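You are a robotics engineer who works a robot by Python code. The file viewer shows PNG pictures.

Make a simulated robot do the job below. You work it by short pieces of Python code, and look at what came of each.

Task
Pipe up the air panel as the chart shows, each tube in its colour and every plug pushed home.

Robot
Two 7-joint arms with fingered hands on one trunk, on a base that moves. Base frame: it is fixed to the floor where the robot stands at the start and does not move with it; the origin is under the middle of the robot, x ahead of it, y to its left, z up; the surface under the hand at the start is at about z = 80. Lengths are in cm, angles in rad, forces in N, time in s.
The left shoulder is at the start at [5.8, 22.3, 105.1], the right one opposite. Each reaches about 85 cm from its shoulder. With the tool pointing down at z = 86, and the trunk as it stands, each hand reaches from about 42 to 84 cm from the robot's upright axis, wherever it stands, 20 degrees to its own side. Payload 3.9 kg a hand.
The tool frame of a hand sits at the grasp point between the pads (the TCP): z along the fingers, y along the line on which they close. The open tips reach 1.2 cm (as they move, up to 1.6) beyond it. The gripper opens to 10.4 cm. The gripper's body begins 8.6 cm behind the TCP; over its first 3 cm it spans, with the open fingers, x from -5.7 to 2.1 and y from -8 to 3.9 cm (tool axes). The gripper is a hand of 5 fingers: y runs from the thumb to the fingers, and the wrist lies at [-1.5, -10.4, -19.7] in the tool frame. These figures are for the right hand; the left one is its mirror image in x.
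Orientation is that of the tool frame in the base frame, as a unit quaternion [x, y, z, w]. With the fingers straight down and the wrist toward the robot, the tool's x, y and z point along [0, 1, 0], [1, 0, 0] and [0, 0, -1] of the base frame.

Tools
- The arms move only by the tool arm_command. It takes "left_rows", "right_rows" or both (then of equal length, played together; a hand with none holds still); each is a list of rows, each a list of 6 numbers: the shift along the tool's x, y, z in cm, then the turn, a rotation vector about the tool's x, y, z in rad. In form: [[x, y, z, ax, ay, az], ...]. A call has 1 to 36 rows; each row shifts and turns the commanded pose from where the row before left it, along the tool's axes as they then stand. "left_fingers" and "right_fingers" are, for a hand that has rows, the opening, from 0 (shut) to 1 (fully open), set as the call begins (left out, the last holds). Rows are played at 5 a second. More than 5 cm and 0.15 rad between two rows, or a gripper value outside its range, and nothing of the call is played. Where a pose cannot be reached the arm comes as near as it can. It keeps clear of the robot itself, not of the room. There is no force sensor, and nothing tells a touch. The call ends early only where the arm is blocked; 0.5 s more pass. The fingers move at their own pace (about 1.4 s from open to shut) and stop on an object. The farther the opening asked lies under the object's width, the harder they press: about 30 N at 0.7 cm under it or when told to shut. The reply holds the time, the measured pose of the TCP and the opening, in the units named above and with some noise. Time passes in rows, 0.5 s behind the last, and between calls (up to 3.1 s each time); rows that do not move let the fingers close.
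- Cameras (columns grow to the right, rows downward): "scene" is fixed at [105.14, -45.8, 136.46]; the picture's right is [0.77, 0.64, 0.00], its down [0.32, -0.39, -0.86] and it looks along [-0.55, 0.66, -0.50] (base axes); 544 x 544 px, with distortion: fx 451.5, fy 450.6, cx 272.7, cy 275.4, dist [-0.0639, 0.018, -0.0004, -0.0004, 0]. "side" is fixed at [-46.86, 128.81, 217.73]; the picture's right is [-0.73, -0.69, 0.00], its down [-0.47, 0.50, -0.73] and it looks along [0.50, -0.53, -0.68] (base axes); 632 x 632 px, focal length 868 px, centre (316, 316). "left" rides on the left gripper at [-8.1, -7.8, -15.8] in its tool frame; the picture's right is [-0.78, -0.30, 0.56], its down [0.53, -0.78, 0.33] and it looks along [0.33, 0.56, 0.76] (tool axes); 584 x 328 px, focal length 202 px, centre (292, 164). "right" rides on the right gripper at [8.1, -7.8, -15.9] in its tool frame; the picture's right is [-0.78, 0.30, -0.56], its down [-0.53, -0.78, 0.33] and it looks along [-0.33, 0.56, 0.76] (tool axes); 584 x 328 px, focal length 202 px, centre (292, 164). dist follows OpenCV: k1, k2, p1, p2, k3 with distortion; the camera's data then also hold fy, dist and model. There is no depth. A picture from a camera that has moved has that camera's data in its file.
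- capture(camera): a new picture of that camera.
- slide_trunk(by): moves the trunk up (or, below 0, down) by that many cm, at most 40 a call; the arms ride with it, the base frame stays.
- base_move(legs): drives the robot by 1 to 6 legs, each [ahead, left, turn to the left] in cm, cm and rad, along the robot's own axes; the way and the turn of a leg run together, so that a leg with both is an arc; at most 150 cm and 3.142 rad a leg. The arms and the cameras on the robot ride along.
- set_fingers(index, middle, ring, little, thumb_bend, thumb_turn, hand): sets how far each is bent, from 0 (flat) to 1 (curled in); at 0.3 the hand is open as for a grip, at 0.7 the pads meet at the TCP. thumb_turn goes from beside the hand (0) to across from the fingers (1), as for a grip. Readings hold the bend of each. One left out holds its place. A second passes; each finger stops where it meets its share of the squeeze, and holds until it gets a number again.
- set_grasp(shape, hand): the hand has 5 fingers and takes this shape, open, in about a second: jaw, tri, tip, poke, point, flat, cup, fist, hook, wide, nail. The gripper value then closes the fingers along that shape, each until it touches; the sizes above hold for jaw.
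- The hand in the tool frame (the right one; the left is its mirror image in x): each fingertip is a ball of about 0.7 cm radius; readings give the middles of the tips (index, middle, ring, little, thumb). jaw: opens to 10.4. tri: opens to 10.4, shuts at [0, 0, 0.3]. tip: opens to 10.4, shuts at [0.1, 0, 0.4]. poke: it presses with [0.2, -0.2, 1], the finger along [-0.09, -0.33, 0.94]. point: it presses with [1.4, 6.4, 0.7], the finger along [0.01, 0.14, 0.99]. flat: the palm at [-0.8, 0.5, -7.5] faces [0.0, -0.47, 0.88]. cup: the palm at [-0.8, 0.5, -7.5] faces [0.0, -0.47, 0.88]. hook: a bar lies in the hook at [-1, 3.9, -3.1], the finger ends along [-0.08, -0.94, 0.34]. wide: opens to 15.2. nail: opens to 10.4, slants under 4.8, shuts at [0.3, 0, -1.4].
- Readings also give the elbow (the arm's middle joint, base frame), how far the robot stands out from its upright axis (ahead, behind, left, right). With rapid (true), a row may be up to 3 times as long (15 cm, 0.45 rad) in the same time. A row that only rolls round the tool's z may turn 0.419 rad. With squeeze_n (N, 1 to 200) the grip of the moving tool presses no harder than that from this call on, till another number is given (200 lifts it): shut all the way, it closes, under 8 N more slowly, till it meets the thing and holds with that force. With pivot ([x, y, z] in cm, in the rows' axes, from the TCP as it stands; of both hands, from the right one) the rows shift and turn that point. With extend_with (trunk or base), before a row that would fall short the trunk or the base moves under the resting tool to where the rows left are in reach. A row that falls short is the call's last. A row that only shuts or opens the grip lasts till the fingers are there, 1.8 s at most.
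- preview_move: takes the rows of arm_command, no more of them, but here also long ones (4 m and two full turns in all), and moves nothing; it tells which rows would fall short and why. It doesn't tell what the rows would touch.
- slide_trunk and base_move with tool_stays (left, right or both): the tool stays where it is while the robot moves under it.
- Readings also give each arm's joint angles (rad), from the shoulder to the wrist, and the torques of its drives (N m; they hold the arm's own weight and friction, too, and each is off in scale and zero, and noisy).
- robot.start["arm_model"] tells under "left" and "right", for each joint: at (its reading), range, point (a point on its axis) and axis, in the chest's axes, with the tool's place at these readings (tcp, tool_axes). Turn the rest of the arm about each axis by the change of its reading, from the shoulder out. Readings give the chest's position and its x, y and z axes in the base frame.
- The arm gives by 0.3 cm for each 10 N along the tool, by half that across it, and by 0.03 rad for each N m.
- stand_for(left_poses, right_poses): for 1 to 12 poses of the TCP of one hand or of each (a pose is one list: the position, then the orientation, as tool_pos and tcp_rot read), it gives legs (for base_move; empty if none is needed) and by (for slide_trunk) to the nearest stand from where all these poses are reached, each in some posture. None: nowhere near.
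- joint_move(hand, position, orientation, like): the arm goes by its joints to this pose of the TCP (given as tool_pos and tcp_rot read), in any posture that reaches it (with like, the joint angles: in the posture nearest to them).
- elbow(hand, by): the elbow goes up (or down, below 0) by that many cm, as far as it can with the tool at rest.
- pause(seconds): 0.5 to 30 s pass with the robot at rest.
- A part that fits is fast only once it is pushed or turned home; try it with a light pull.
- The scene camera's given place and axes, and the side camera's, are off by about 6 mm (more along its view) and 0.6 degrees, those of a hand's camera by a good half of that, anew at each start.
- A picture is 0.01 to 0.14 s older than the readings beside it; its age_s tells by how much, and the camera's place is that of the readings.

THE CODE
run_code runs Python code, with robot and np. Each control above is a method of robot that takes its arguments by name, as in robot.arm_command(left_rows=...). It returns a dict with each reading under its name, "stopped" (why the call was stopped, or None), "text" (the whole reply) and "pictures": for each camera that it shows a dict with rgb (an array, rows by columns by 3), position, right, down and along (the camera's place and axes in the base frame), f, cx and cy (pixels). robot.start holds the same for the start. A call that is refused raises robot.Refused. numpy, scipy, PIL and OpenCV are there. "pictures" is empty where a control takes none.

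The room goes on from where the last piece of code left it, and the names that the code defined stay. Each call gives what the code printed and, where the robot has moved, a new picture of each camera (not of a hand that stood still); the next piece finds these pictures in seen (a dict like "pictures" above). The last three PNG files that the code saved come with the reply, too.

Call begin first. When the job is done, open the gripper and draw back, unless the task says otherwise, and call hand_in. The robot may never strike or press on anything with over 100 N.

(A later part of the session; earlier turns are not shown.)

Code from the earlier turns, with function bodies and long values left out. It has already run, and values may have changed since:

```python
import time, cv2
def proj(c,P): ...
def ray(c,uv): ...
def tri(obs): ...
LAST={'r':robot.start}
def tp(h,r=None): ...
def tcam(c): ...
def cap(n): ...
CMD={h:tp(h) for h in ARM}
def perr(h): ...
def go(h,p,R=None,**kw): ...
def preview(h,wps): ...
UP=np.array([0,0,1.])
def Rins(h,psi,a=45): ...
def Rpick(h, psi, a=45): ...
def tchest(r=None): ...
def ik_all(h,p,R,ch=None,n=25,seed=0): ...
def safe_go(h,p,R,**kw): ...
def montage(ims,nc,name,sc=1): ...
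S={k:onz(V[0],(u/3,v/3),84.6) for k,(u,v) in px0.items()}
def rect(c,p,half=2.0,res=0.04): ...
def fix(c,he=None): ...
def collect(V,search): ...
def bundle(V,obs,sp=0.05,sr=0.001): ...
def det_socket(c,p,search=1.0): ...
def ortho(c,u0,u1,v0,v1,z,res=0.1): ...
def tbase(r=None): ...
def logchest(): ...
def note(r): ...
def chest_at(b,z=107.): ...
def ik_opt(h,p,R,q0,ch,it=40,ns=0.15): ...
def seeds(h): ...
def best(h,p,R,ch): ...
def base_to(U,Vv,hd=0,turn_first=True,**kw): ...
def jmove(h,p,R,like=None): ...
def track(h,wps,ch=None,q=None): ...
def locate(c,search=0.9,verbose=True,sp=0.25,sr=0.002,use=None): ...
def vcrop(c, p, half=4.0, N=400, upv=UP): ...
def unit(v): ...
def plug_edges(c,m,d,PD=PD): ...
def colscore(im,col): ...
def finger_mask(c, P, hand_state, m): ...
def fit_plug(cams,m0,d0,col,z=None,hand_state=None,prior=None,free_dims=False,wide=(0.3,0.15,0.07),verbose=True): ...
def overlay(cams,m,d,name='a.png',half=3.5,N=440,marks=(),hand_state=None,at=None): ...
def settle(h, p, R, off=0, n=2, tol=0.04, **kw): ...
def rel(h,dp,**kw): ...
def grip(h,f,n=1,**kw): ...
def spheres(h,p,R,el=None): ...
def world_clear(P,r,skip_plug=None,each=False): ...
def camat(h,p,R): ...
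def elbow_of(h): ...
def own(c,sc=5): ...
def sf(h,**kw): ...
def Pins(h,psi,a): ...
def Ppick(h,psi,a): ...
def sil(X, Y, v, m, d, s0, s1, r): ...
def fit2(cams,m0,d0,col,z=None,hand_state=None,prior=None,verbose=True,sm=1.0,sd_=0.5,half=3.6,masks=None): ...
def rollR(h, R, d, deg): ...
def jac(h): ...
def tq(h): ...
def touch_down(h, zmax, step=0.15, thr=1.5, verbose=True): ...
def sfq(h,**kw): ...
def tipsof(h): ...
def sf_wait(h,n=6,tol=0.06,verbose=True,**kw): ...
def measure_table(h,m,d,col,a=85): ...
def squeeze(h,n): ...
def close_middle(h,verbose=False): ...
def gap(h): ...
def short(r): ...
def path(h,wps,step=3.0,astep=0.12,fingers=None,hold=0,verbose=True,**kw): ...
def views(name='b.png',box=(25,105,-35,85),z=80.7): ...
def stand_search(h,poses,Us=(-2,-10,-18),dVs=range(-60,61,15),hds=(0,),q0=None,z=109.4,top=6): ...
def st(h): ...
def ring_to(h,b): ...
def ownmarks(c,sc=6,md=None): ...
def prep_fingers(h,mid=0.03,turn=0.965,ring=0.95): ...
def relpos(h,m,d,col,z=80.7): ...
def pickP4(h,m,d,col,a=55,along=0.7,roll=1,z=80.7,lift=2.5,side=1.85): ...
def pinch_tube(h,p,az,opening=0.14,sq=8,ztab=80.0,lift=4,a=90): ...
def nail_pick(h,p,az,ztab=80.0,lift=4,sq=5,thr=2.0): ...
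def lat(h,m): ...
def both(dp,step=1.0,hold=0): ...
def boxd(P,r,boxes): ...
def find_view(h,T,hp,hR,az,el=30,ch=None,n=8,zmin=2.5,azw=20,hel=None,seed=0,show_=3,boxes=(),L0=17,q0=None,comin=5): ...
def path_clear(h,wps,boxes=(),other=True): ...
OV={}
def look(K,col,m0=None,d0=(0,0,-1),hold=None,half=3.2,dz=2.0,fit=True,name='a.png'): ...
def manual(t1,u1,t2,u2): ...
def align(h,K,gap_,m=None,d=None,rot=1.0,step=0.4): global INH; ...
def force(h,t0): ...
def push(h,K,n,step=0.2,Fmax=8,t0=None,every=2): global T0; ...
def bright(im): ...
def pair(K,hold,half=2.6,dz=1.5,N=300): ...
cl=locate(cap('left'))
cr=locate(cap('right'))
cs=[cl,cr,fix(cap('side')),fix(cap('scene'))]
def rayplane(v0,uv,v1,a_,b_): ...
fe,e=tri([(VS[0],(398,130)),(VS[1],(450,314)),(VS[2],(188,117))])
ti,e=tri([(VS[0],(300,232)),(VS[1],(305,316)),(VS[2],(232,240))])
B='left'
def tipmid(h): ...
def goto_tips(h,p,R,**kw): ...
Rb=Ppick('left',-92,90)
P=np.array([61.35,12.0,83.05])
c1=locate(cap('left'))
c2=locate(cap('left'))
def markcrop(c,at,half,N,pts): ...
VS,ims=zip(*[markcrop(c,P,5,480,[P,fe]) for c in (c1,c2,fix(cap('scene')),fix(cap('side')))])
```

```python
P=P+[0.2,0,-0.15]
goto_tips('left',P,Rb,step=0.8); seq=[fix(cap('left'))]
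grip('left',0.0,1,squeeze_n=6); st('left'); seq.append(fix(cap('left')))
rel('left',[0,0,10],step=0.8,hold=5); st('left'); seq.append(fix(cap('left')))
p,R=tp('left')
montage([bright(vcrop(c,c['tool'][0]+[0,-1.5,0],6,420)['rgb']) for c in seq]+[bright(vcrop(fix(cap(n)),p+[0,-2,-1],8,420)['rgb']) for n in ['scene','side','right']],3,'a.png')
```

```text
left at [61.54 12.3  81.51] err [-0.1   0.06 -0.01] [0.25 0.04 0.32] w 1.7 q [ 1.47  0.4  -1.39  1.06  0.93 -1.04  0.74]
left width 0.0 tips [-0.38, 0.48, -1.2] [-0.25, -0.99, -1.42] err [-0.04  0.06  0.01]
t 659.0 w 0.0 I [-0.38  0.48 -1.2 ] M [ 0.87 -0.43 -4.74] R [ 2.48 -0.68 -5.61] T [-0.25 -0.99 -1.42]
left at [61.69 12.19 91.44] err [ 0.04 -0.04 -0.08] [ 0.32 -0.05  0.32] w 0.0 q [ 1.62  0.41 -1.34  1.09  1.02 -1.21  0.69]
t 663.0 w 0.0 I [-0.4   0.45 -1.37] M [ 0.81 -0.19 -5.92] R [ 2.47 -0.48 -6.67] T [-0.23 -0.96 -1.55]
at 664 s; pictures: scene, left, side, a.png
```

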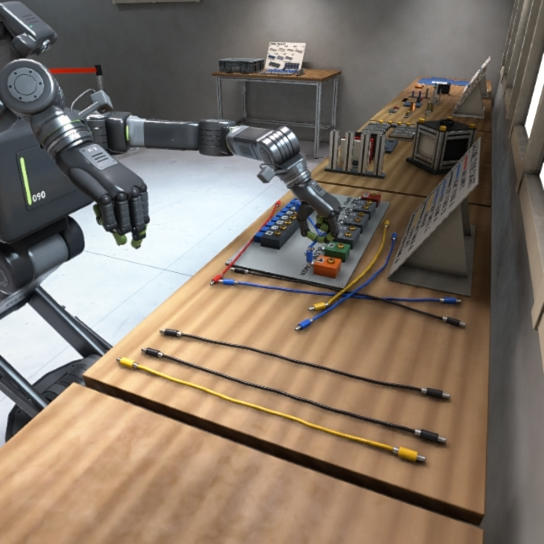

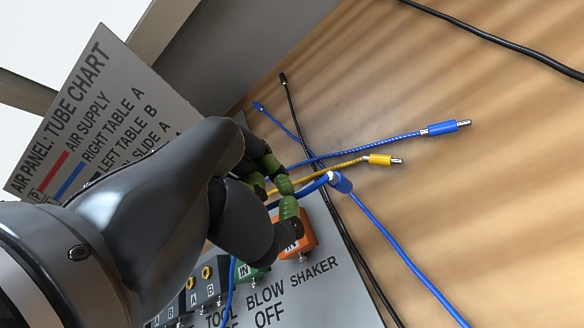

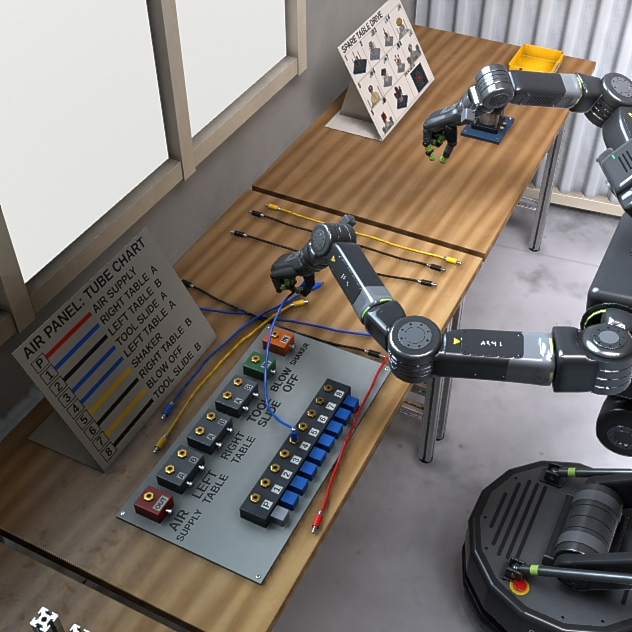

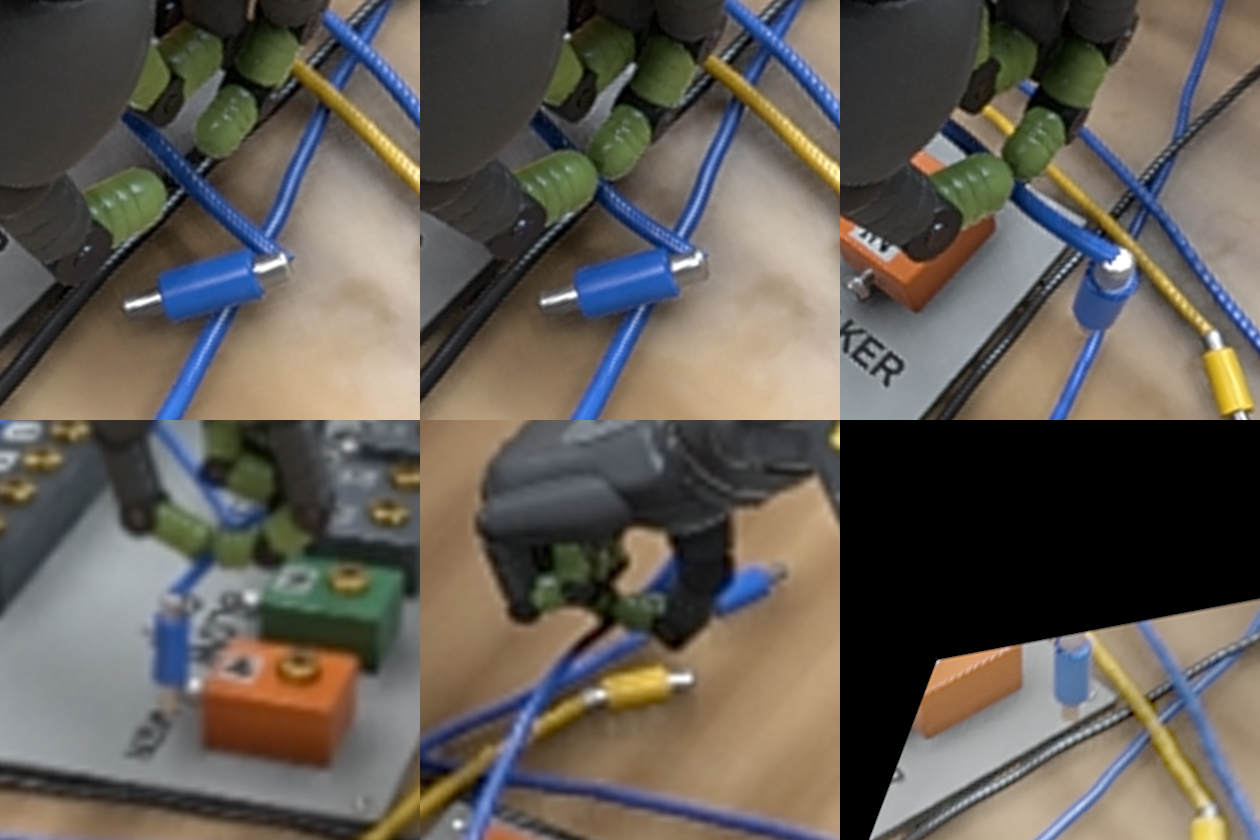

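```python
go('left',[62.5,13,97],Ppick('left',-105,90),step=1.0)
base_to(-9,20)
print(tp('left')[0]); i1=ortho(fix(cap('side')),30,80,5,80,86,res=0.125)
go('left',CMD['left'][0]+[0,3,0],Ppick('left',-100,90),step=1.0)
base_to(-9,32)
print(tp('left')[0]); i2=ortho(fix(cap('side')),30,80,5,80,86,res=0.125)
montage([i1,i2],2,'a.png')
```

```text
left at [62.58 12.97 96.91] err [ 0.08 -0.03 -0.09] [0.14 0.21 0.07] w 0.0 q [ 1.71  0.4  -1.29  0.96  1.23 -1.2   0.3 ]
base [-8.7  19.76] 0.0
[62.62 35.62 97.01]
left at [62.63 38.69 97.02] err [0.01 0.07 0.01] [-0.06  0.1   0.1 ] w 0.0 q [ 1.71  0.46 -1.28  0.99  1.2  -1.21  0.36]
base [-9.11 31.75] -0.2
[62.21 51.21 96.81]
at 673 s; pictures: scene, right, left, side, a.png
```

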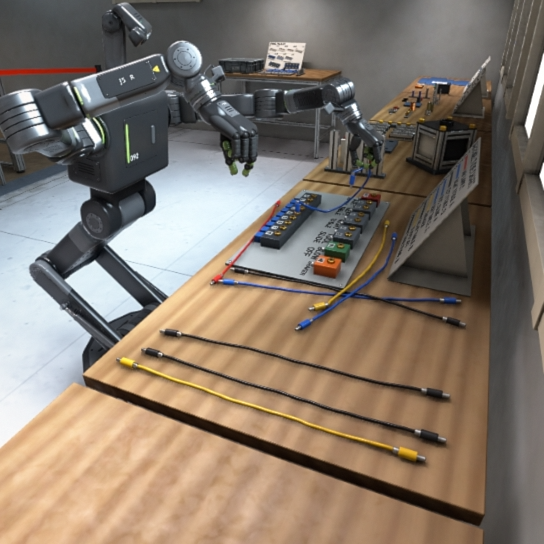

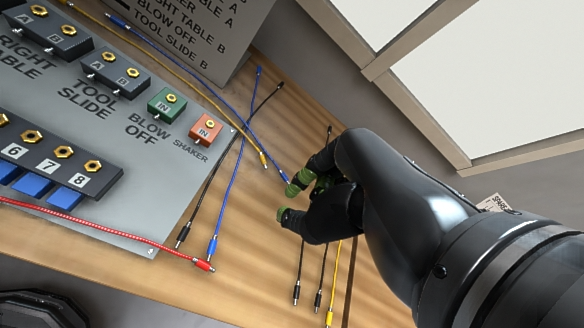

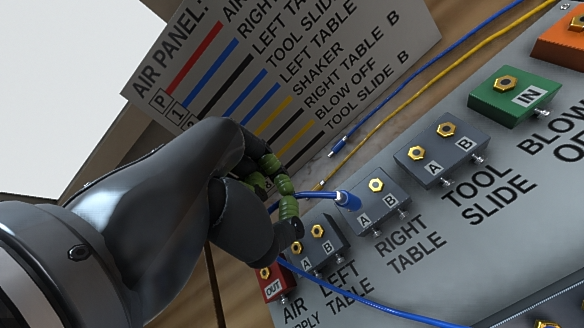

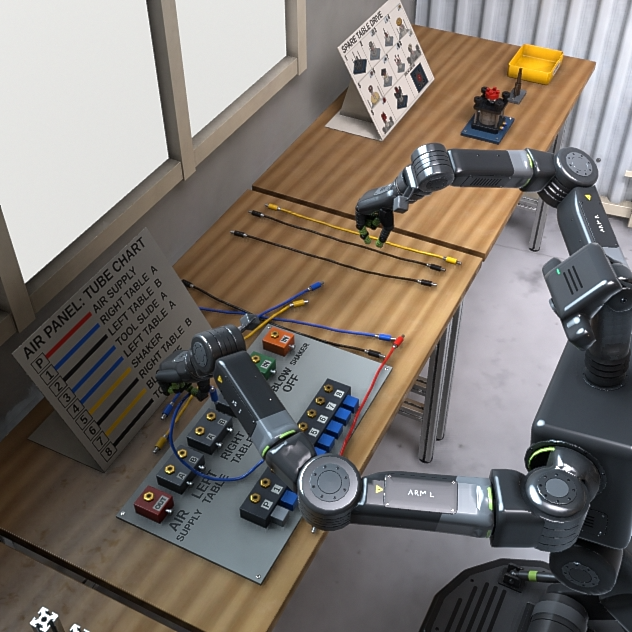

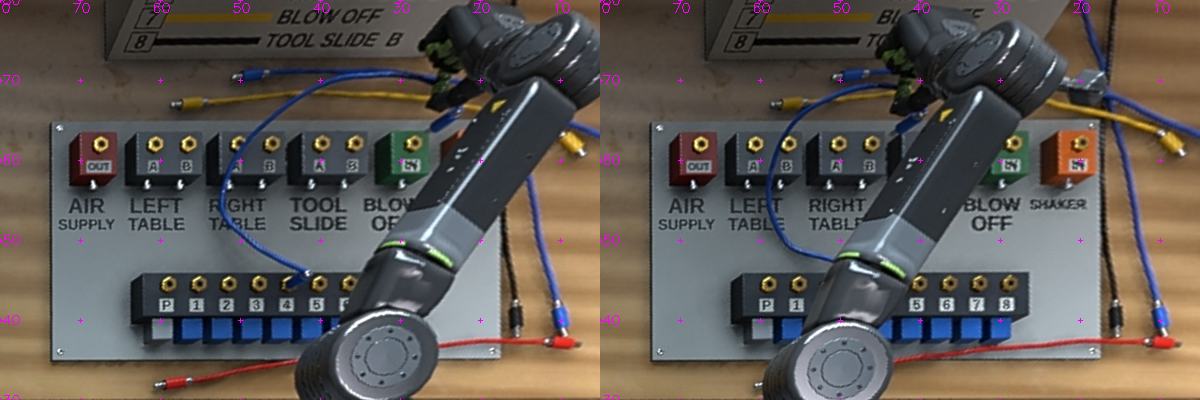

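```python
K='LA'
base_to(-8,44)
Rb=Ppick('left',-65,90)
go('left',[61.2,63.0,95],Rb,step=1.0,astep=0.06,hold=3)
TUB=[(38,64,40,72,80,89)]
op,oR=find_view('right',S[K]+[0,0,1],np.array([61.2,63,89]),Rb,az=-140,el=25,hel=elbow_of('left'),boxes=TUB,L0=17,show_=4)
```

```text
base [-8.25 44.17] -0.2
left at [61.05 62.93 95.05] err [-0.15 -0.07  0.05] [-0.17  0.15  0.1 ] w 0.0 q [ 1.72  0.42 -1.4   1.13  0.93 -1.47  1.13]
[69.09 44.73 90.74] z [ 0.75 -0.04 -0.66] margin 0.58 [ 1.55  0.18 -1.71  1.08 -0.12 -0.71  1.43] elbow [ 28.6   17.77 103.4 ] {'L': 17.7, 'el': 24.9, 'az': -142.1, 'u': 74.8, 'v': 75.1, 'cw': 4.0, 'co': 6.5, 'ct': 1.1, 'J': 0.1}
[68.89 44.56 90.55] z [ 0.74 -0.05 -0.67] margin 0.58 [ 1.55  0.18 -1.71  1.09 -0.1  -0.72  1.42] elbow [ 28.6   17.67 103.46] {'L': 17.8, 'el': 25.3, 'az': -142.4, 'u': 75.2, 'v': 75.0, 'cw': 4.1, 'co': 6.6, 'ct': 1.0, 'J': 0.1}
[69.08 44.91 90.68] z [ 0.76 -0.01 -0.65] margin 0.59 [ 1.54  0.18 -1.71  1.08 -0.16 -0.7   1.49] elbow [ 28.57  17.66 103.27] {'L': 17.8, 'el': 24.9, 'az': -142.1, 'u': 74.2, 'v': 84.7, 'cw': 3.8, 'co': 6.6, 'ct': 1.0, 'J': 0.1}
[69.13 44.92 91.25] z [ 0.77 -0.05 -0.64] margin 0.58 [ 1.55  0.18 -1.7   1.08 -0.14 -0.7   1.4 ] elbow [ 28.62  17.81 103.49] {'L': 17.7, 'el': 25.0, 'az': -142.3, 'u': 74.9, 'v': 74.9, 'cw': 4.2, 'co': 6.0, 'ct': 1.5, 'J': 0.1}
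at 681 s; pictures: scene, right, left, side
```

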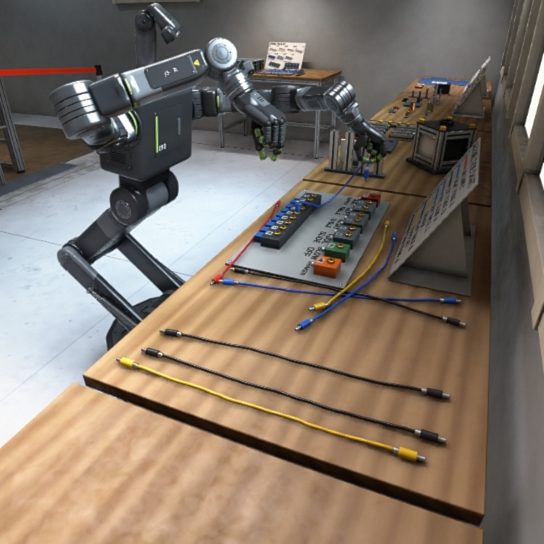

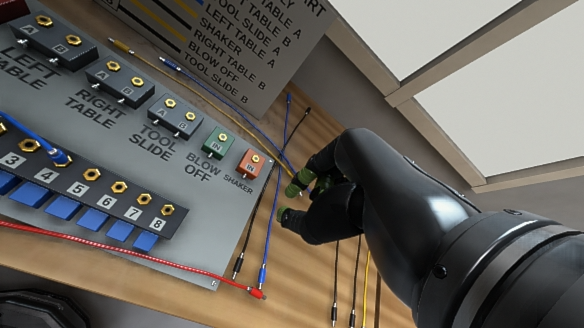

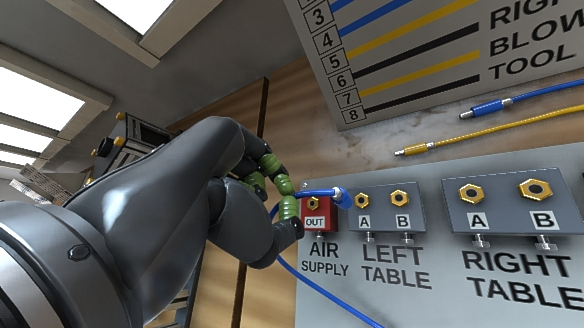

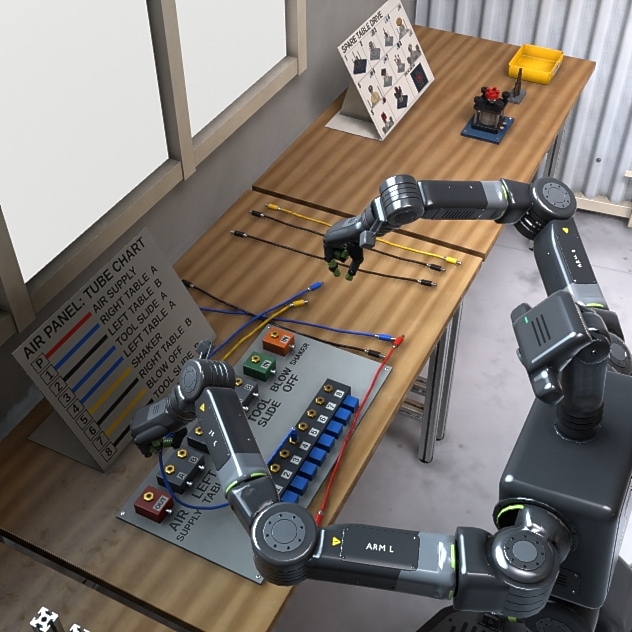

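```python
wps=[(op+[-5,-8,8],oR),(op,oR)]
if path_clear('right',wps,boxes=TUB):
    path('right',wps,hold=2)
    cams=[locate(cap(x)) for x in ('left','right')]
    VS=[vcrop(c,S[K]+[0,0,5],6,560) for c in cams]
    montage([bright(v['rgb']) for v in VS],2,'a.png')
```

```text
to [64.09 36.73 98.74] joint margin/world/other/boxes [ 0.69 10.24 10.28  8.46] q [ 1.62  0.52 -1.57  1.54  0.06 -0.82  1.18]
  to [69.09 44.73 90.74] joint margin/world/other/boxes [0.58 4.03 9.84 1.11] q [ 1.55  0.18 -1.7   1.08 -0.13 -0.71  1.42]
right at [68.87 44.82 90.75] err [-0.21  0.09  0.01] [0.15 0.05 0.04] w 0.76 q [ 1.57  0.19 -1.75  1.11 -0.12 -0.73  1.47]
left locate n 5 rms 0.02 true-read at tcp [-0.11  0.07 -0.01] rot [ 0.03  0.02 -0.08]
right locate n 4 rms 0.07 true-read at tcp [-0.05  0.11  0.04] rot [ 0.09 -0.   -0.03]
at 688 s; pictures: scene, right, side, a.png
```

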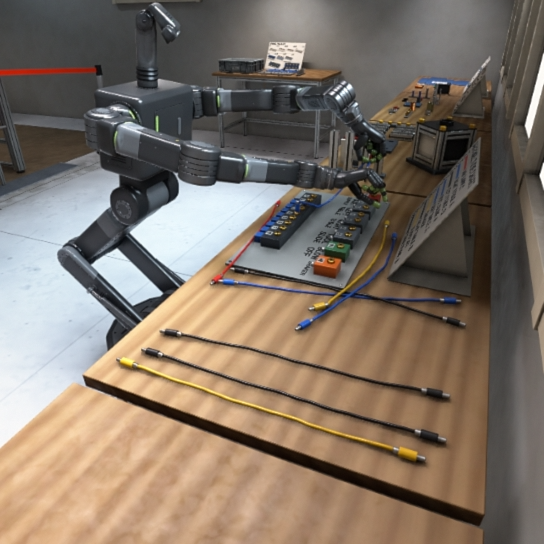

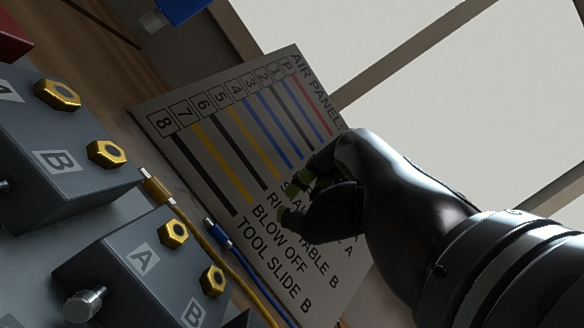

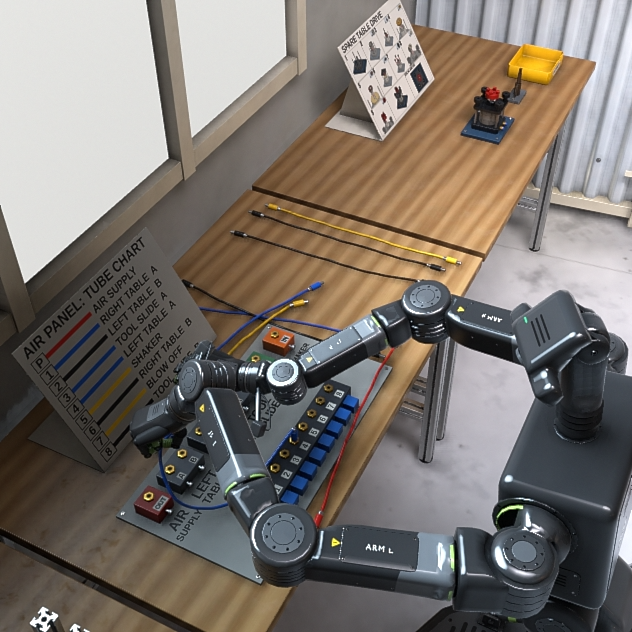

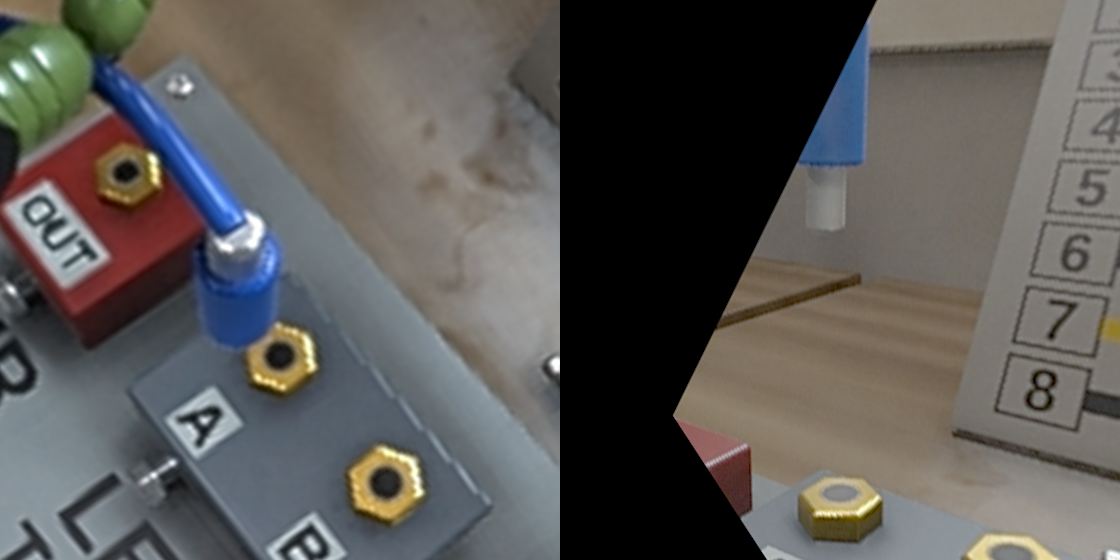

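```python
tip=rayplane(VS[1],(266,228),VS[0],(238,228),(236,312)); print(tip-S[K])
def hang(K,col,m0,half=3.0,dz=2.0,fit=True,name='a.png',sm=0.4,sd_=0.05,N=520):
    cams=[locate(cap(hh),verbose=False) for hh in (B,'left' if B=='right' else 'right')]; c=cams[0]; p,R=c['tool_true']
    m,d=fit2(cams,m0,-UP,col,sd_=sd_,sm=sm,verbose=False) if fit else (m0,-UP)
    print('tip-socket',m+d*2.6-S[K],'tilt',np.degrees(d[:2]),'offs',[c['off'] for c in cams])
    at=S[K]+[0,0,dz]; overlay(cams,m,d,marks=[S[K]],at=at,half=half,N=N,name=name)
    OV.update(v=[vcrop(c,at,half,N) for c in cams],cams=cams,tool=(p,R),m=m,d=d,K=K); return m,d
dp=S[K]+[0,0,1.2]-tip
rel(B,dp,step=0.6,hold=4)
m,d=hang(K,'blue',S[K]+[0,0,1.2+2.6],dz=2.5,half=3.5)
```

```text
[-2.05 -1.2   6.5 ]
left at [63.16 64.05 89.94] err [-0.09 -0.15  0.24] [-0.17  0.15 -0.16] w 0.0 q [ 1.63  0.39 -1.4   1.03  0.88 -1.35  1.1 ]
tip-socket [0.43 0.01 1.26] tilt [-0.36  0.05] offs [array([ 0.02, -0.07,  0.02]), array([-0.05,  0.1 ,  0.04])]
at 694 s; pictures: scene, left, side, a.png
```

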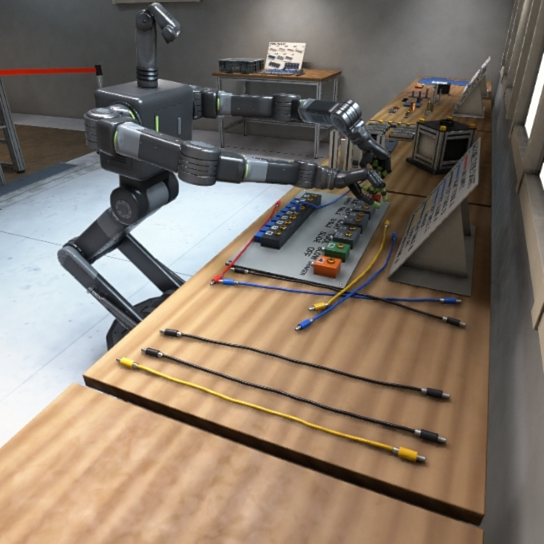

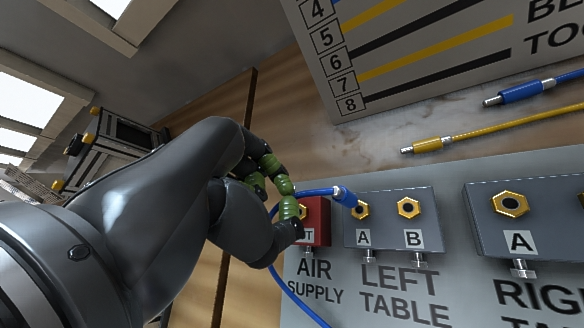

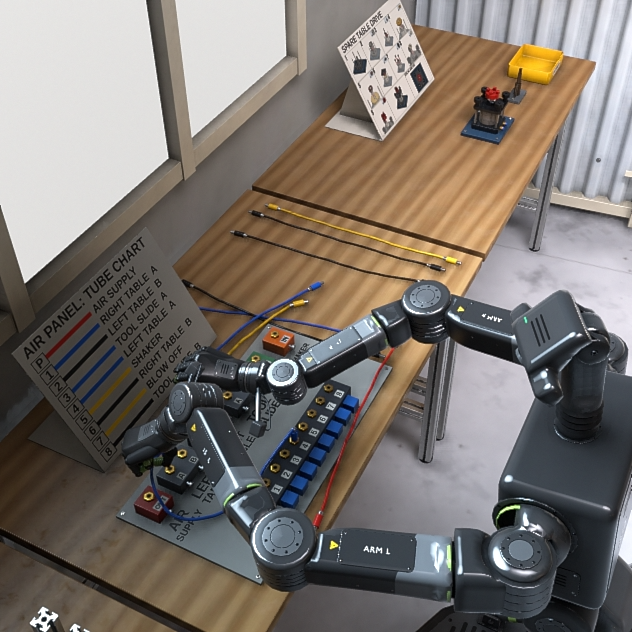

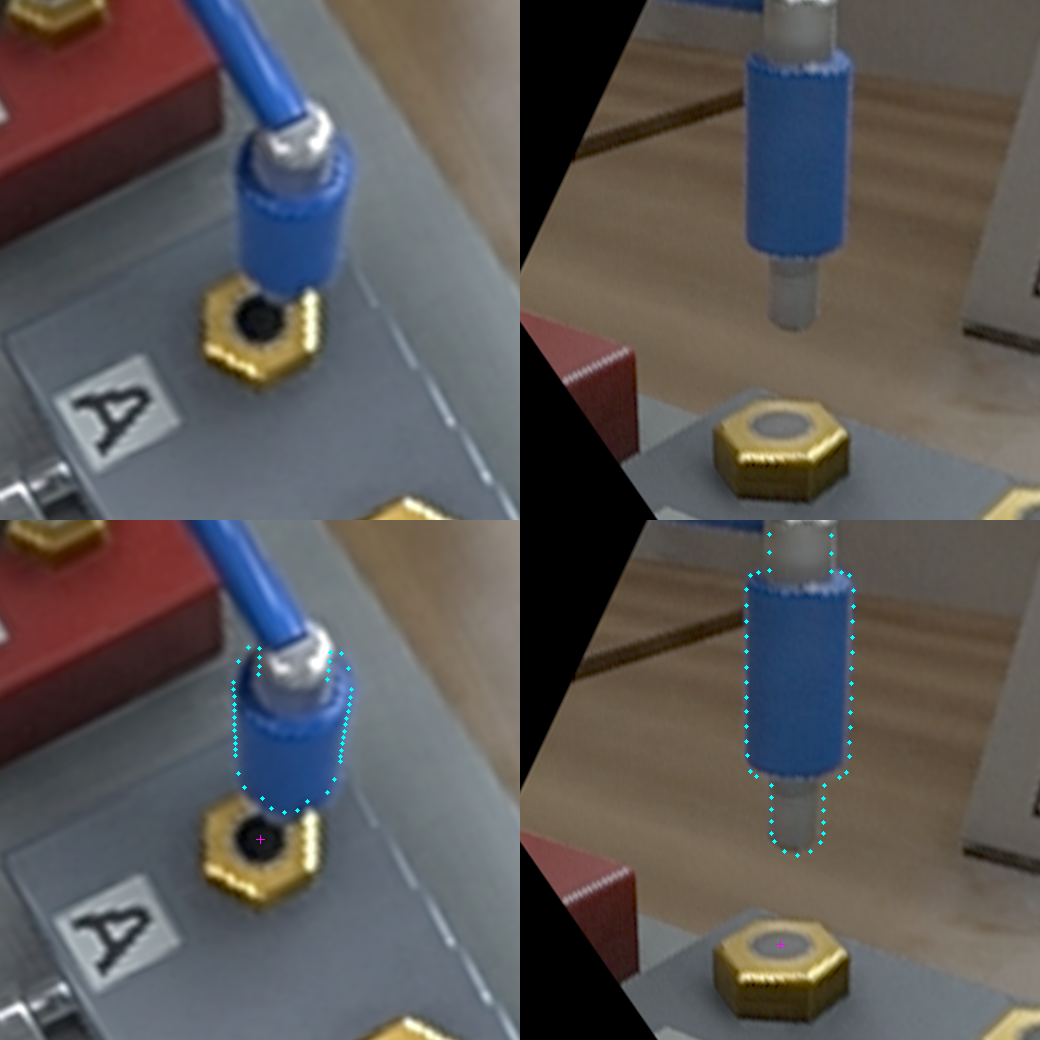

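```python
def servo(K,col,gap_=0.3,n=4,tol=0.04,**kw):
    for i in range(n):
        m,d=OV['m'],OV['d']; e=S[K]+[0,0,gap_]-(m+2.6*d)
        if np.hypot(*e[:2])<tol and abs(e[2])<0.15: return True
        if np.linalg.norm(e)>2.5: print('too far',e); return False
        p0=tp(B)[0]; rel(B,e,step=0.5,hold=3,verbose=False); dp=tp(B)[0]-p0; print('  cmd',e,'moved',dp)
        hang(K,col,m+dp,**kw)
    return False
servo(K,'blue',gap_=0.35)
```

```text
cmd [-0.43 -0.01 -0.91] moved [-0.32  0.01 -0.98]
tip-socket [0.2  0.14 0.26] tilt [0.55 0.98] offs [array([-0.06, -0.01,  0.11]), array([-0.04,  0.1 ,  0.04])]
  cmd [-0.2  -0.14  0.09] moved [-0.33  0.   -0.06]
tip-socket [-0.09 -0.1   0.36] tilt [0.09 0.17] offs [array([-0.08,  0.01, -0.03]), array([-0.04,  0.1 ,  0.04])]
  cmd [ 0.09  0.1  -0.01] moved [0.14 0.04 0.12]
tip-socket [0.08 0.13 0.4 ] tilt [0.14 0.64] offs [array([-0.06,  0.15,  0.06]), array([-0.04,  0.1 ,  0.04])]
  cmd [-0.08 -0.13 -0.05] moved [-0.11 -0.17  0.01]
tip-socket [-0.21 -0.05  0.31] tilt [-0.07  1.04] offs [array([-0.1 ,  0.05,  0.12]), array([-0.04,  0.1 ,  0.04])]
at 703 s; pictures: scene, left, side, a.png
```

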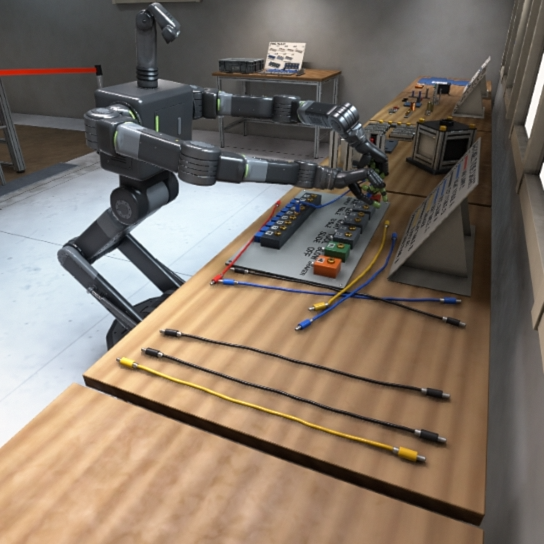

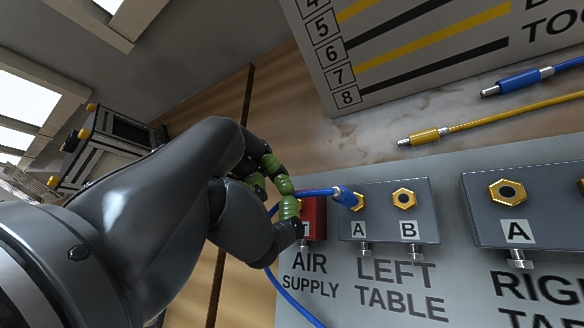

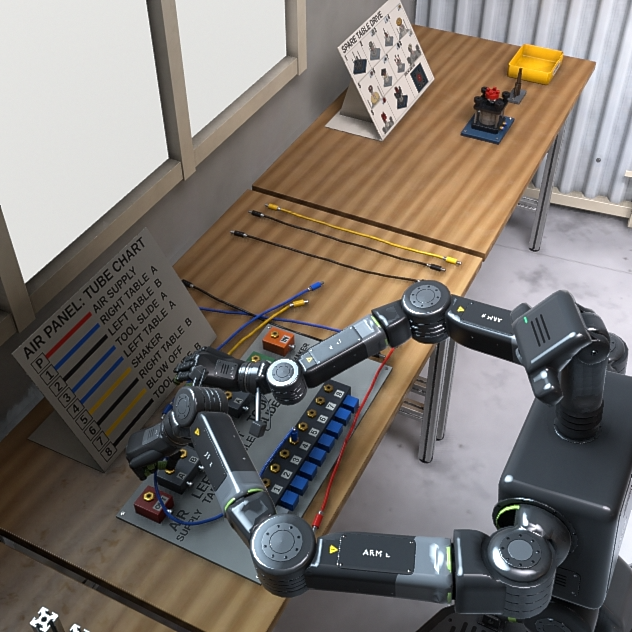

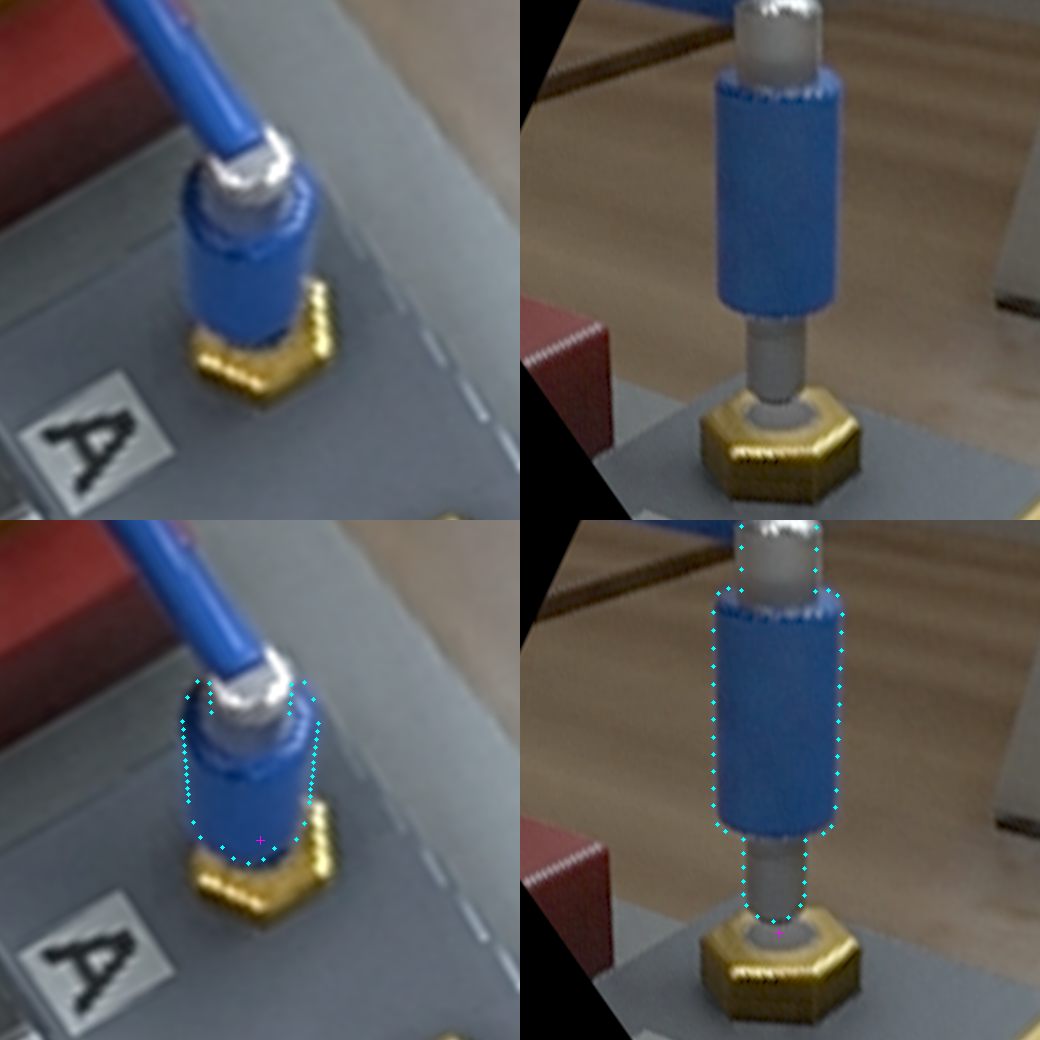

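```python
for i in range(4):
    note(robot.pause(seconds=0.5+0.13*i)); print(LAST['r']['t'],tp(B)[0]); hang(K,'blue',OV['m'])
for i in range(4):
    rel(B,[0,0,0],verbose=False); print(LAST['r']['t'],tp(B)[0]); hang(K,'blue',OV['m'])
```

```text
703.4 [62.53 63.96 89.03]
tip-socket [-0.19 -0.02  0.3 ] tilt [0.03 1.22] offs [array([-0.1 ,  0.06,  0.12]), array([-0.05,  0.1 ,  0.04])]
704.0 [62.53 63.95 89.03]
tip-socket [-0.18 -0.02  0.3 ] tilt [0.07 1.12] offs [array([-0.1 ,  0.06,  0.12]), array([-0.05,  0.1 ,  0.04])]
704.8 [62.53 63.95 89.03]
tip-socket [-0.17 -0.03  0.3 ] tilt [0.1  1.06] offs [array([-0.1 ,  0.06,  0.12]), array([-0.05,  0.1 ,  0.04])]
705.7 [62.53 63.95 89.03]
tip-socket [-0.17 -0.02  0.3 ] tilt [0.11 1.1 ] offs [array([-0.1 ,  0.06,  0.11]), array([-0.05,  0.1 ,  0.04])]
706.0 [62.53 63.95 89.03]
tip-socket [-0.17 -0.02  0.3 ] tilt [0.11 1.1 ] offs [array([-0.1 ,  0.06,  0.12]), array([-0.04,  0.1 ,  0.04])]
706.3 [62.53 63.95 89.03]
tip-socket [-0.17 -0.03  0.3 ] tilt [-0.01  1.  ] offs [array([-0.1 ,  0.06,  0.12]), array([-0.05,  0.1 ,  0.04])]
706.6 [62.53 63.95 89.03]
tip-socket [-0.17 -0.02  0.3 ] tilt [0.11 1.06] offs [array([-0.1 ,  0.06,  0.11]), array([-0.04,  0.1 ,  0.04])]
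706.9 [62.53 63.95 89.03]
tip-socket [-0.17 -0.02  0.29] tilt [0.05 1.04] offs [array([-0.1 ,  0.06,  0.12]), array([-0.04,  0.1 ,  0.04])]
at 707 s; pictures: scene, side, a.png
```

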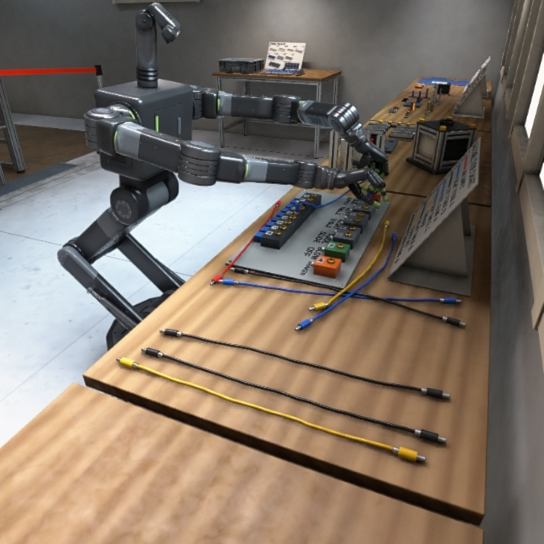

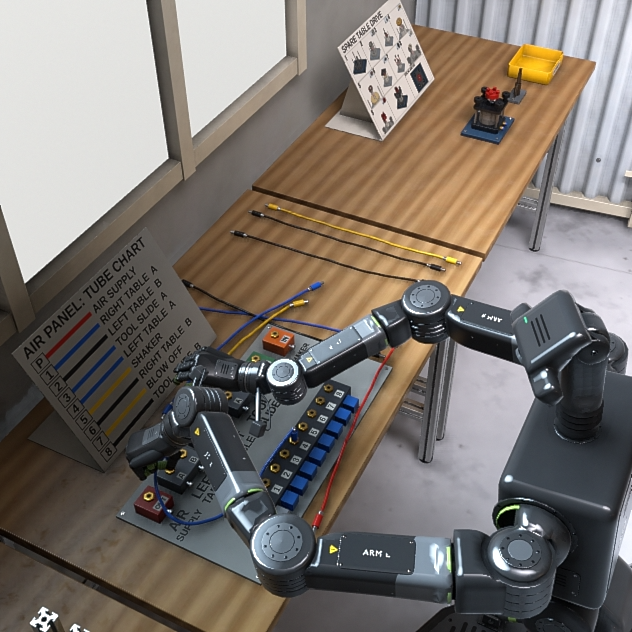

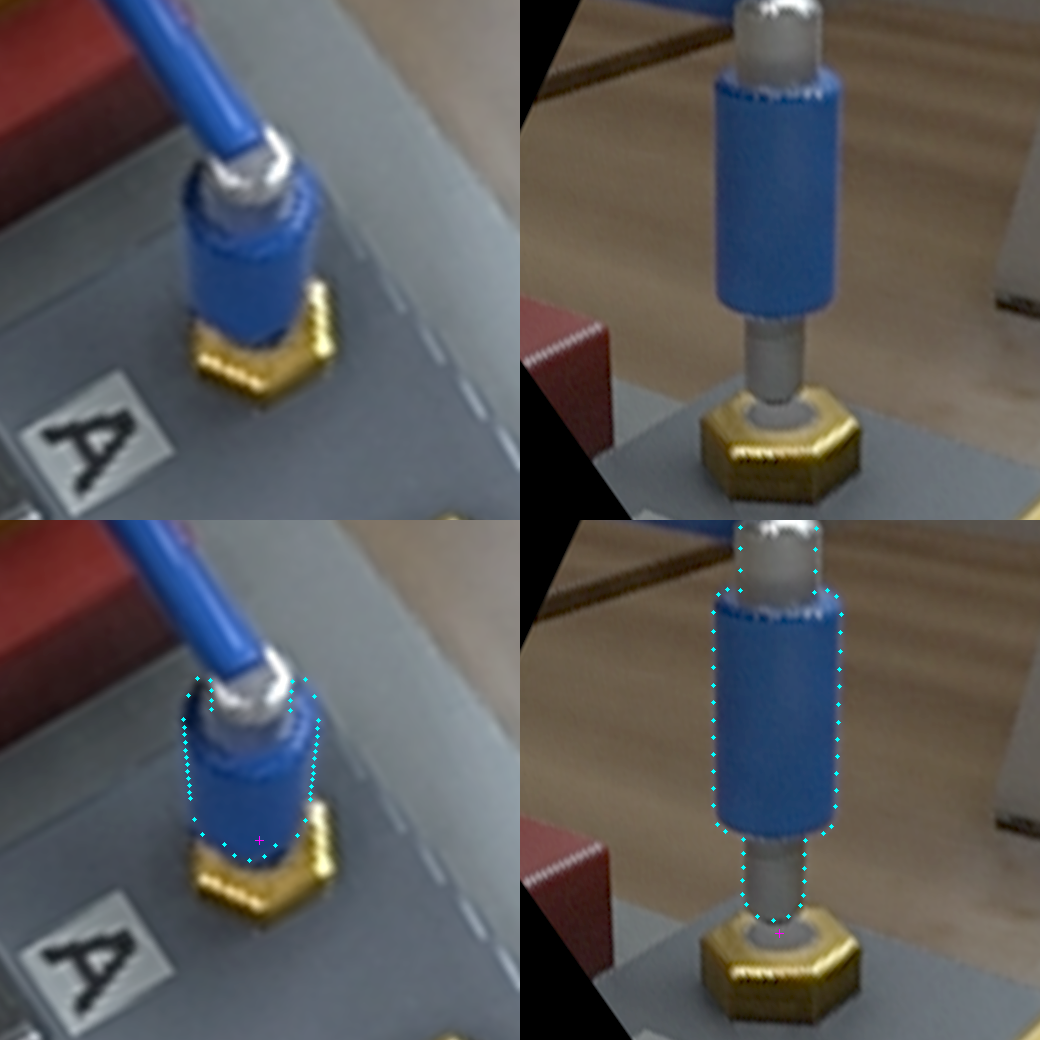

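```python
for s_ in [0.02,0.02,0.02,0.04,0.04,0.04]:
    rel(B,[s_,0,0],verbose=False,hold=2); print(s_,tp(B)[0]-CMD[B][0],end=' '); hang(K,'blue',OV['m'])
```

```text
0.02 [-0.13 -0.08  0.22] tip-socket [-0.17 -0.02  0.3 ] tilt [-0.05  1.03] offs [array([-0.1 ,  0.06,  0.12]), array([-0.04,  0.1 ,  0.04])]
0.02 [-0.08 -0.12  0.17] tip-socket [-0.07 -0.06  0.3 ] tilt [0.03 1.33] offs [array([-0.04,  0.09,  0.05]), array([-0.05,  0.1 ,  0.04])]
0.02 [-0.09 -0.12  0.18] tip-socket [-0.09 -0.08  0.32] tilt [-0.21  1.19] offs [array([-0.04,  0.1 ,  0.06]), array([-0.04,  0.1 ,  0.04])]
0.04 [-0.1  -0.1   0.13] tip-socket [-0.03 -0.1   0.27] tilt [0.13 0.89] offs [array([-0.03,  0.1 ,  0.07]), array([-0.04,  0.1 ,  0.04])]
0.04 [-0.15 -0.17  0.02] tip-socket [-0.01 -0.09  0.29] tilt [0.08 1.09] offs [array([-0.13,  0.11,  0.01]), array([-0.04,  0.11,  0.04])]
0.04 [-0.01 -0.2   0.21] tip-socket [ 0.11 -0.03  0.28] tilt [-0.32  0.53] offs [array([-0.06,  0.09, -0.05]), array([-0.04,  0.11,  0.04])]
at 712 s; pictures: scene, side, a.png
```

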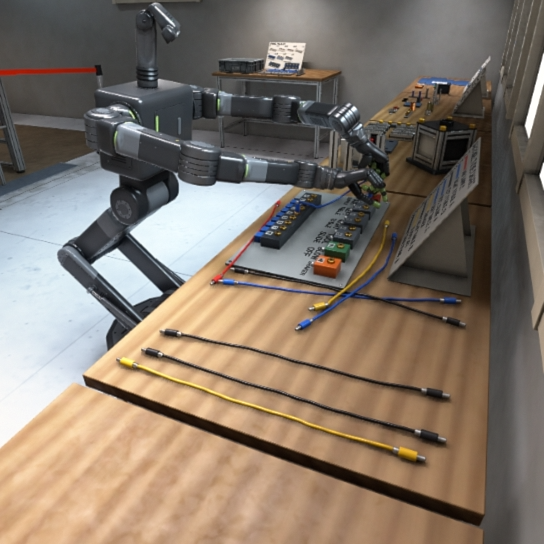

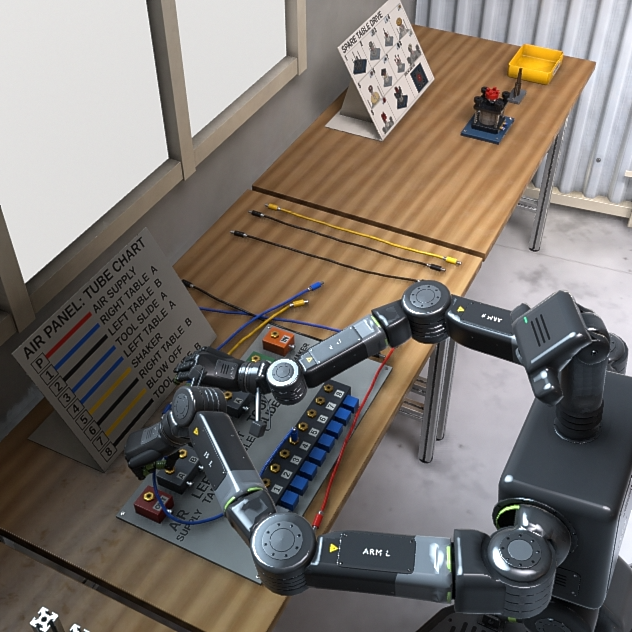

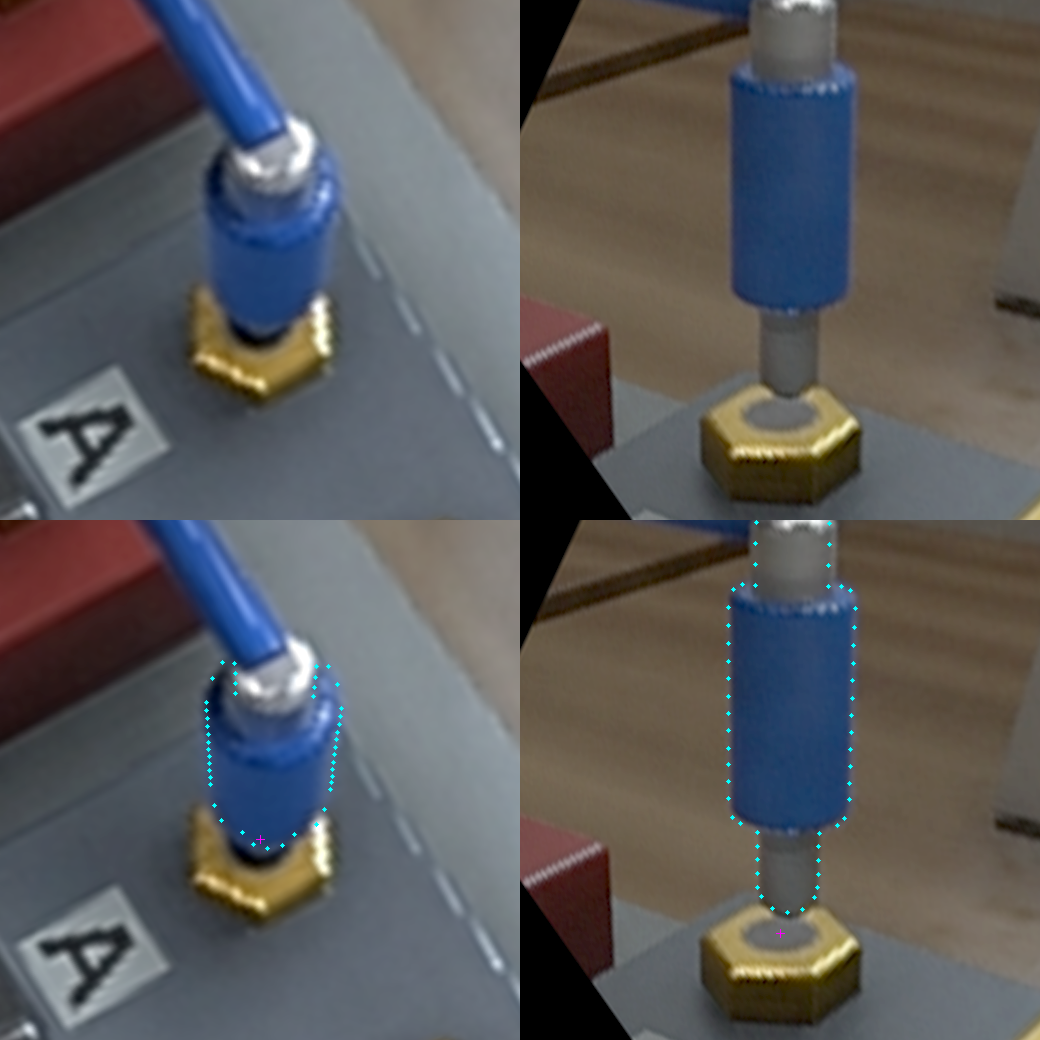

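```python
def hfit(K,col,m0,d0=-UP,sd_=0.05,sm=0.4):
    cams=[locate(cap(hh),verbose=False) for hh in (B,'left' if B=='right' else 'right')]
    m,d=fit2(cams,m0,d0,col,sd_=sd_,sm=sm,verbose=False); OV.update(cams=cams,m=m,d=d,K=K,tool=cams[0]['tool_true']); return m,d
def snap2(K,half=2.8,dz=1.9,N=220): return np.vstack([bright(vcrop(c,S[K]+[0,0,dz],half,N)['rgb']) for c in OV['cams']])
m,d=OV['m'],OV['d']; ims=[]
for i in range(6):
    t=m+2.6*d-S[K]
    if np.hypot(*t[:2])<0.06 and t[2]<0.25: break
    e=np.r_[-0.6*t[:2],0.8*(0.15-t[2])]; rel(B,e,verbose=False,hold=2); m,d=hfit(K,'blue',m+e); print(e,'->',m+2.6*d-S[K])
ims.append(snap2(K))
for i in range(5):
    rel(B,[0,0,-0.3],verbose=False,hold=2); m,d=hfit(K,'blue',m+[0,0,-0.2],d,sd_=0.15); print('tip',m+2.6*d-S[K],'tilt',np.degrees(d[:2])); ims.append(snap2(K))
    if np.degrees(np.hypot(*d[:2]))>8: break
montage(ims,6,'a.png')
```

```text
[-0.06  0.02 -0.11] -> [ 0.1  -0.03  0.18]
[-0.06  0.02 -0.03] -> [ 0.01 -0.04  0.11]
tip [ 0.03  0.06 -0.12] tilt [-0.03  0.86]
tip [ 0.08 -0.01 -0.17] tilt [0.78 1.31]
tip [ 0.1  -0.17 -0.1 ] tilt [ 0.74 -0.8 ]
tip [ 0.07 -0.2  -0.09] tilt [-1.67 -1.71]
tip [ 0.05 -0.2  -0.08] tilt [-2.87 -2.31]
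at 719 s; pictures: scene, left, side, a.png
```

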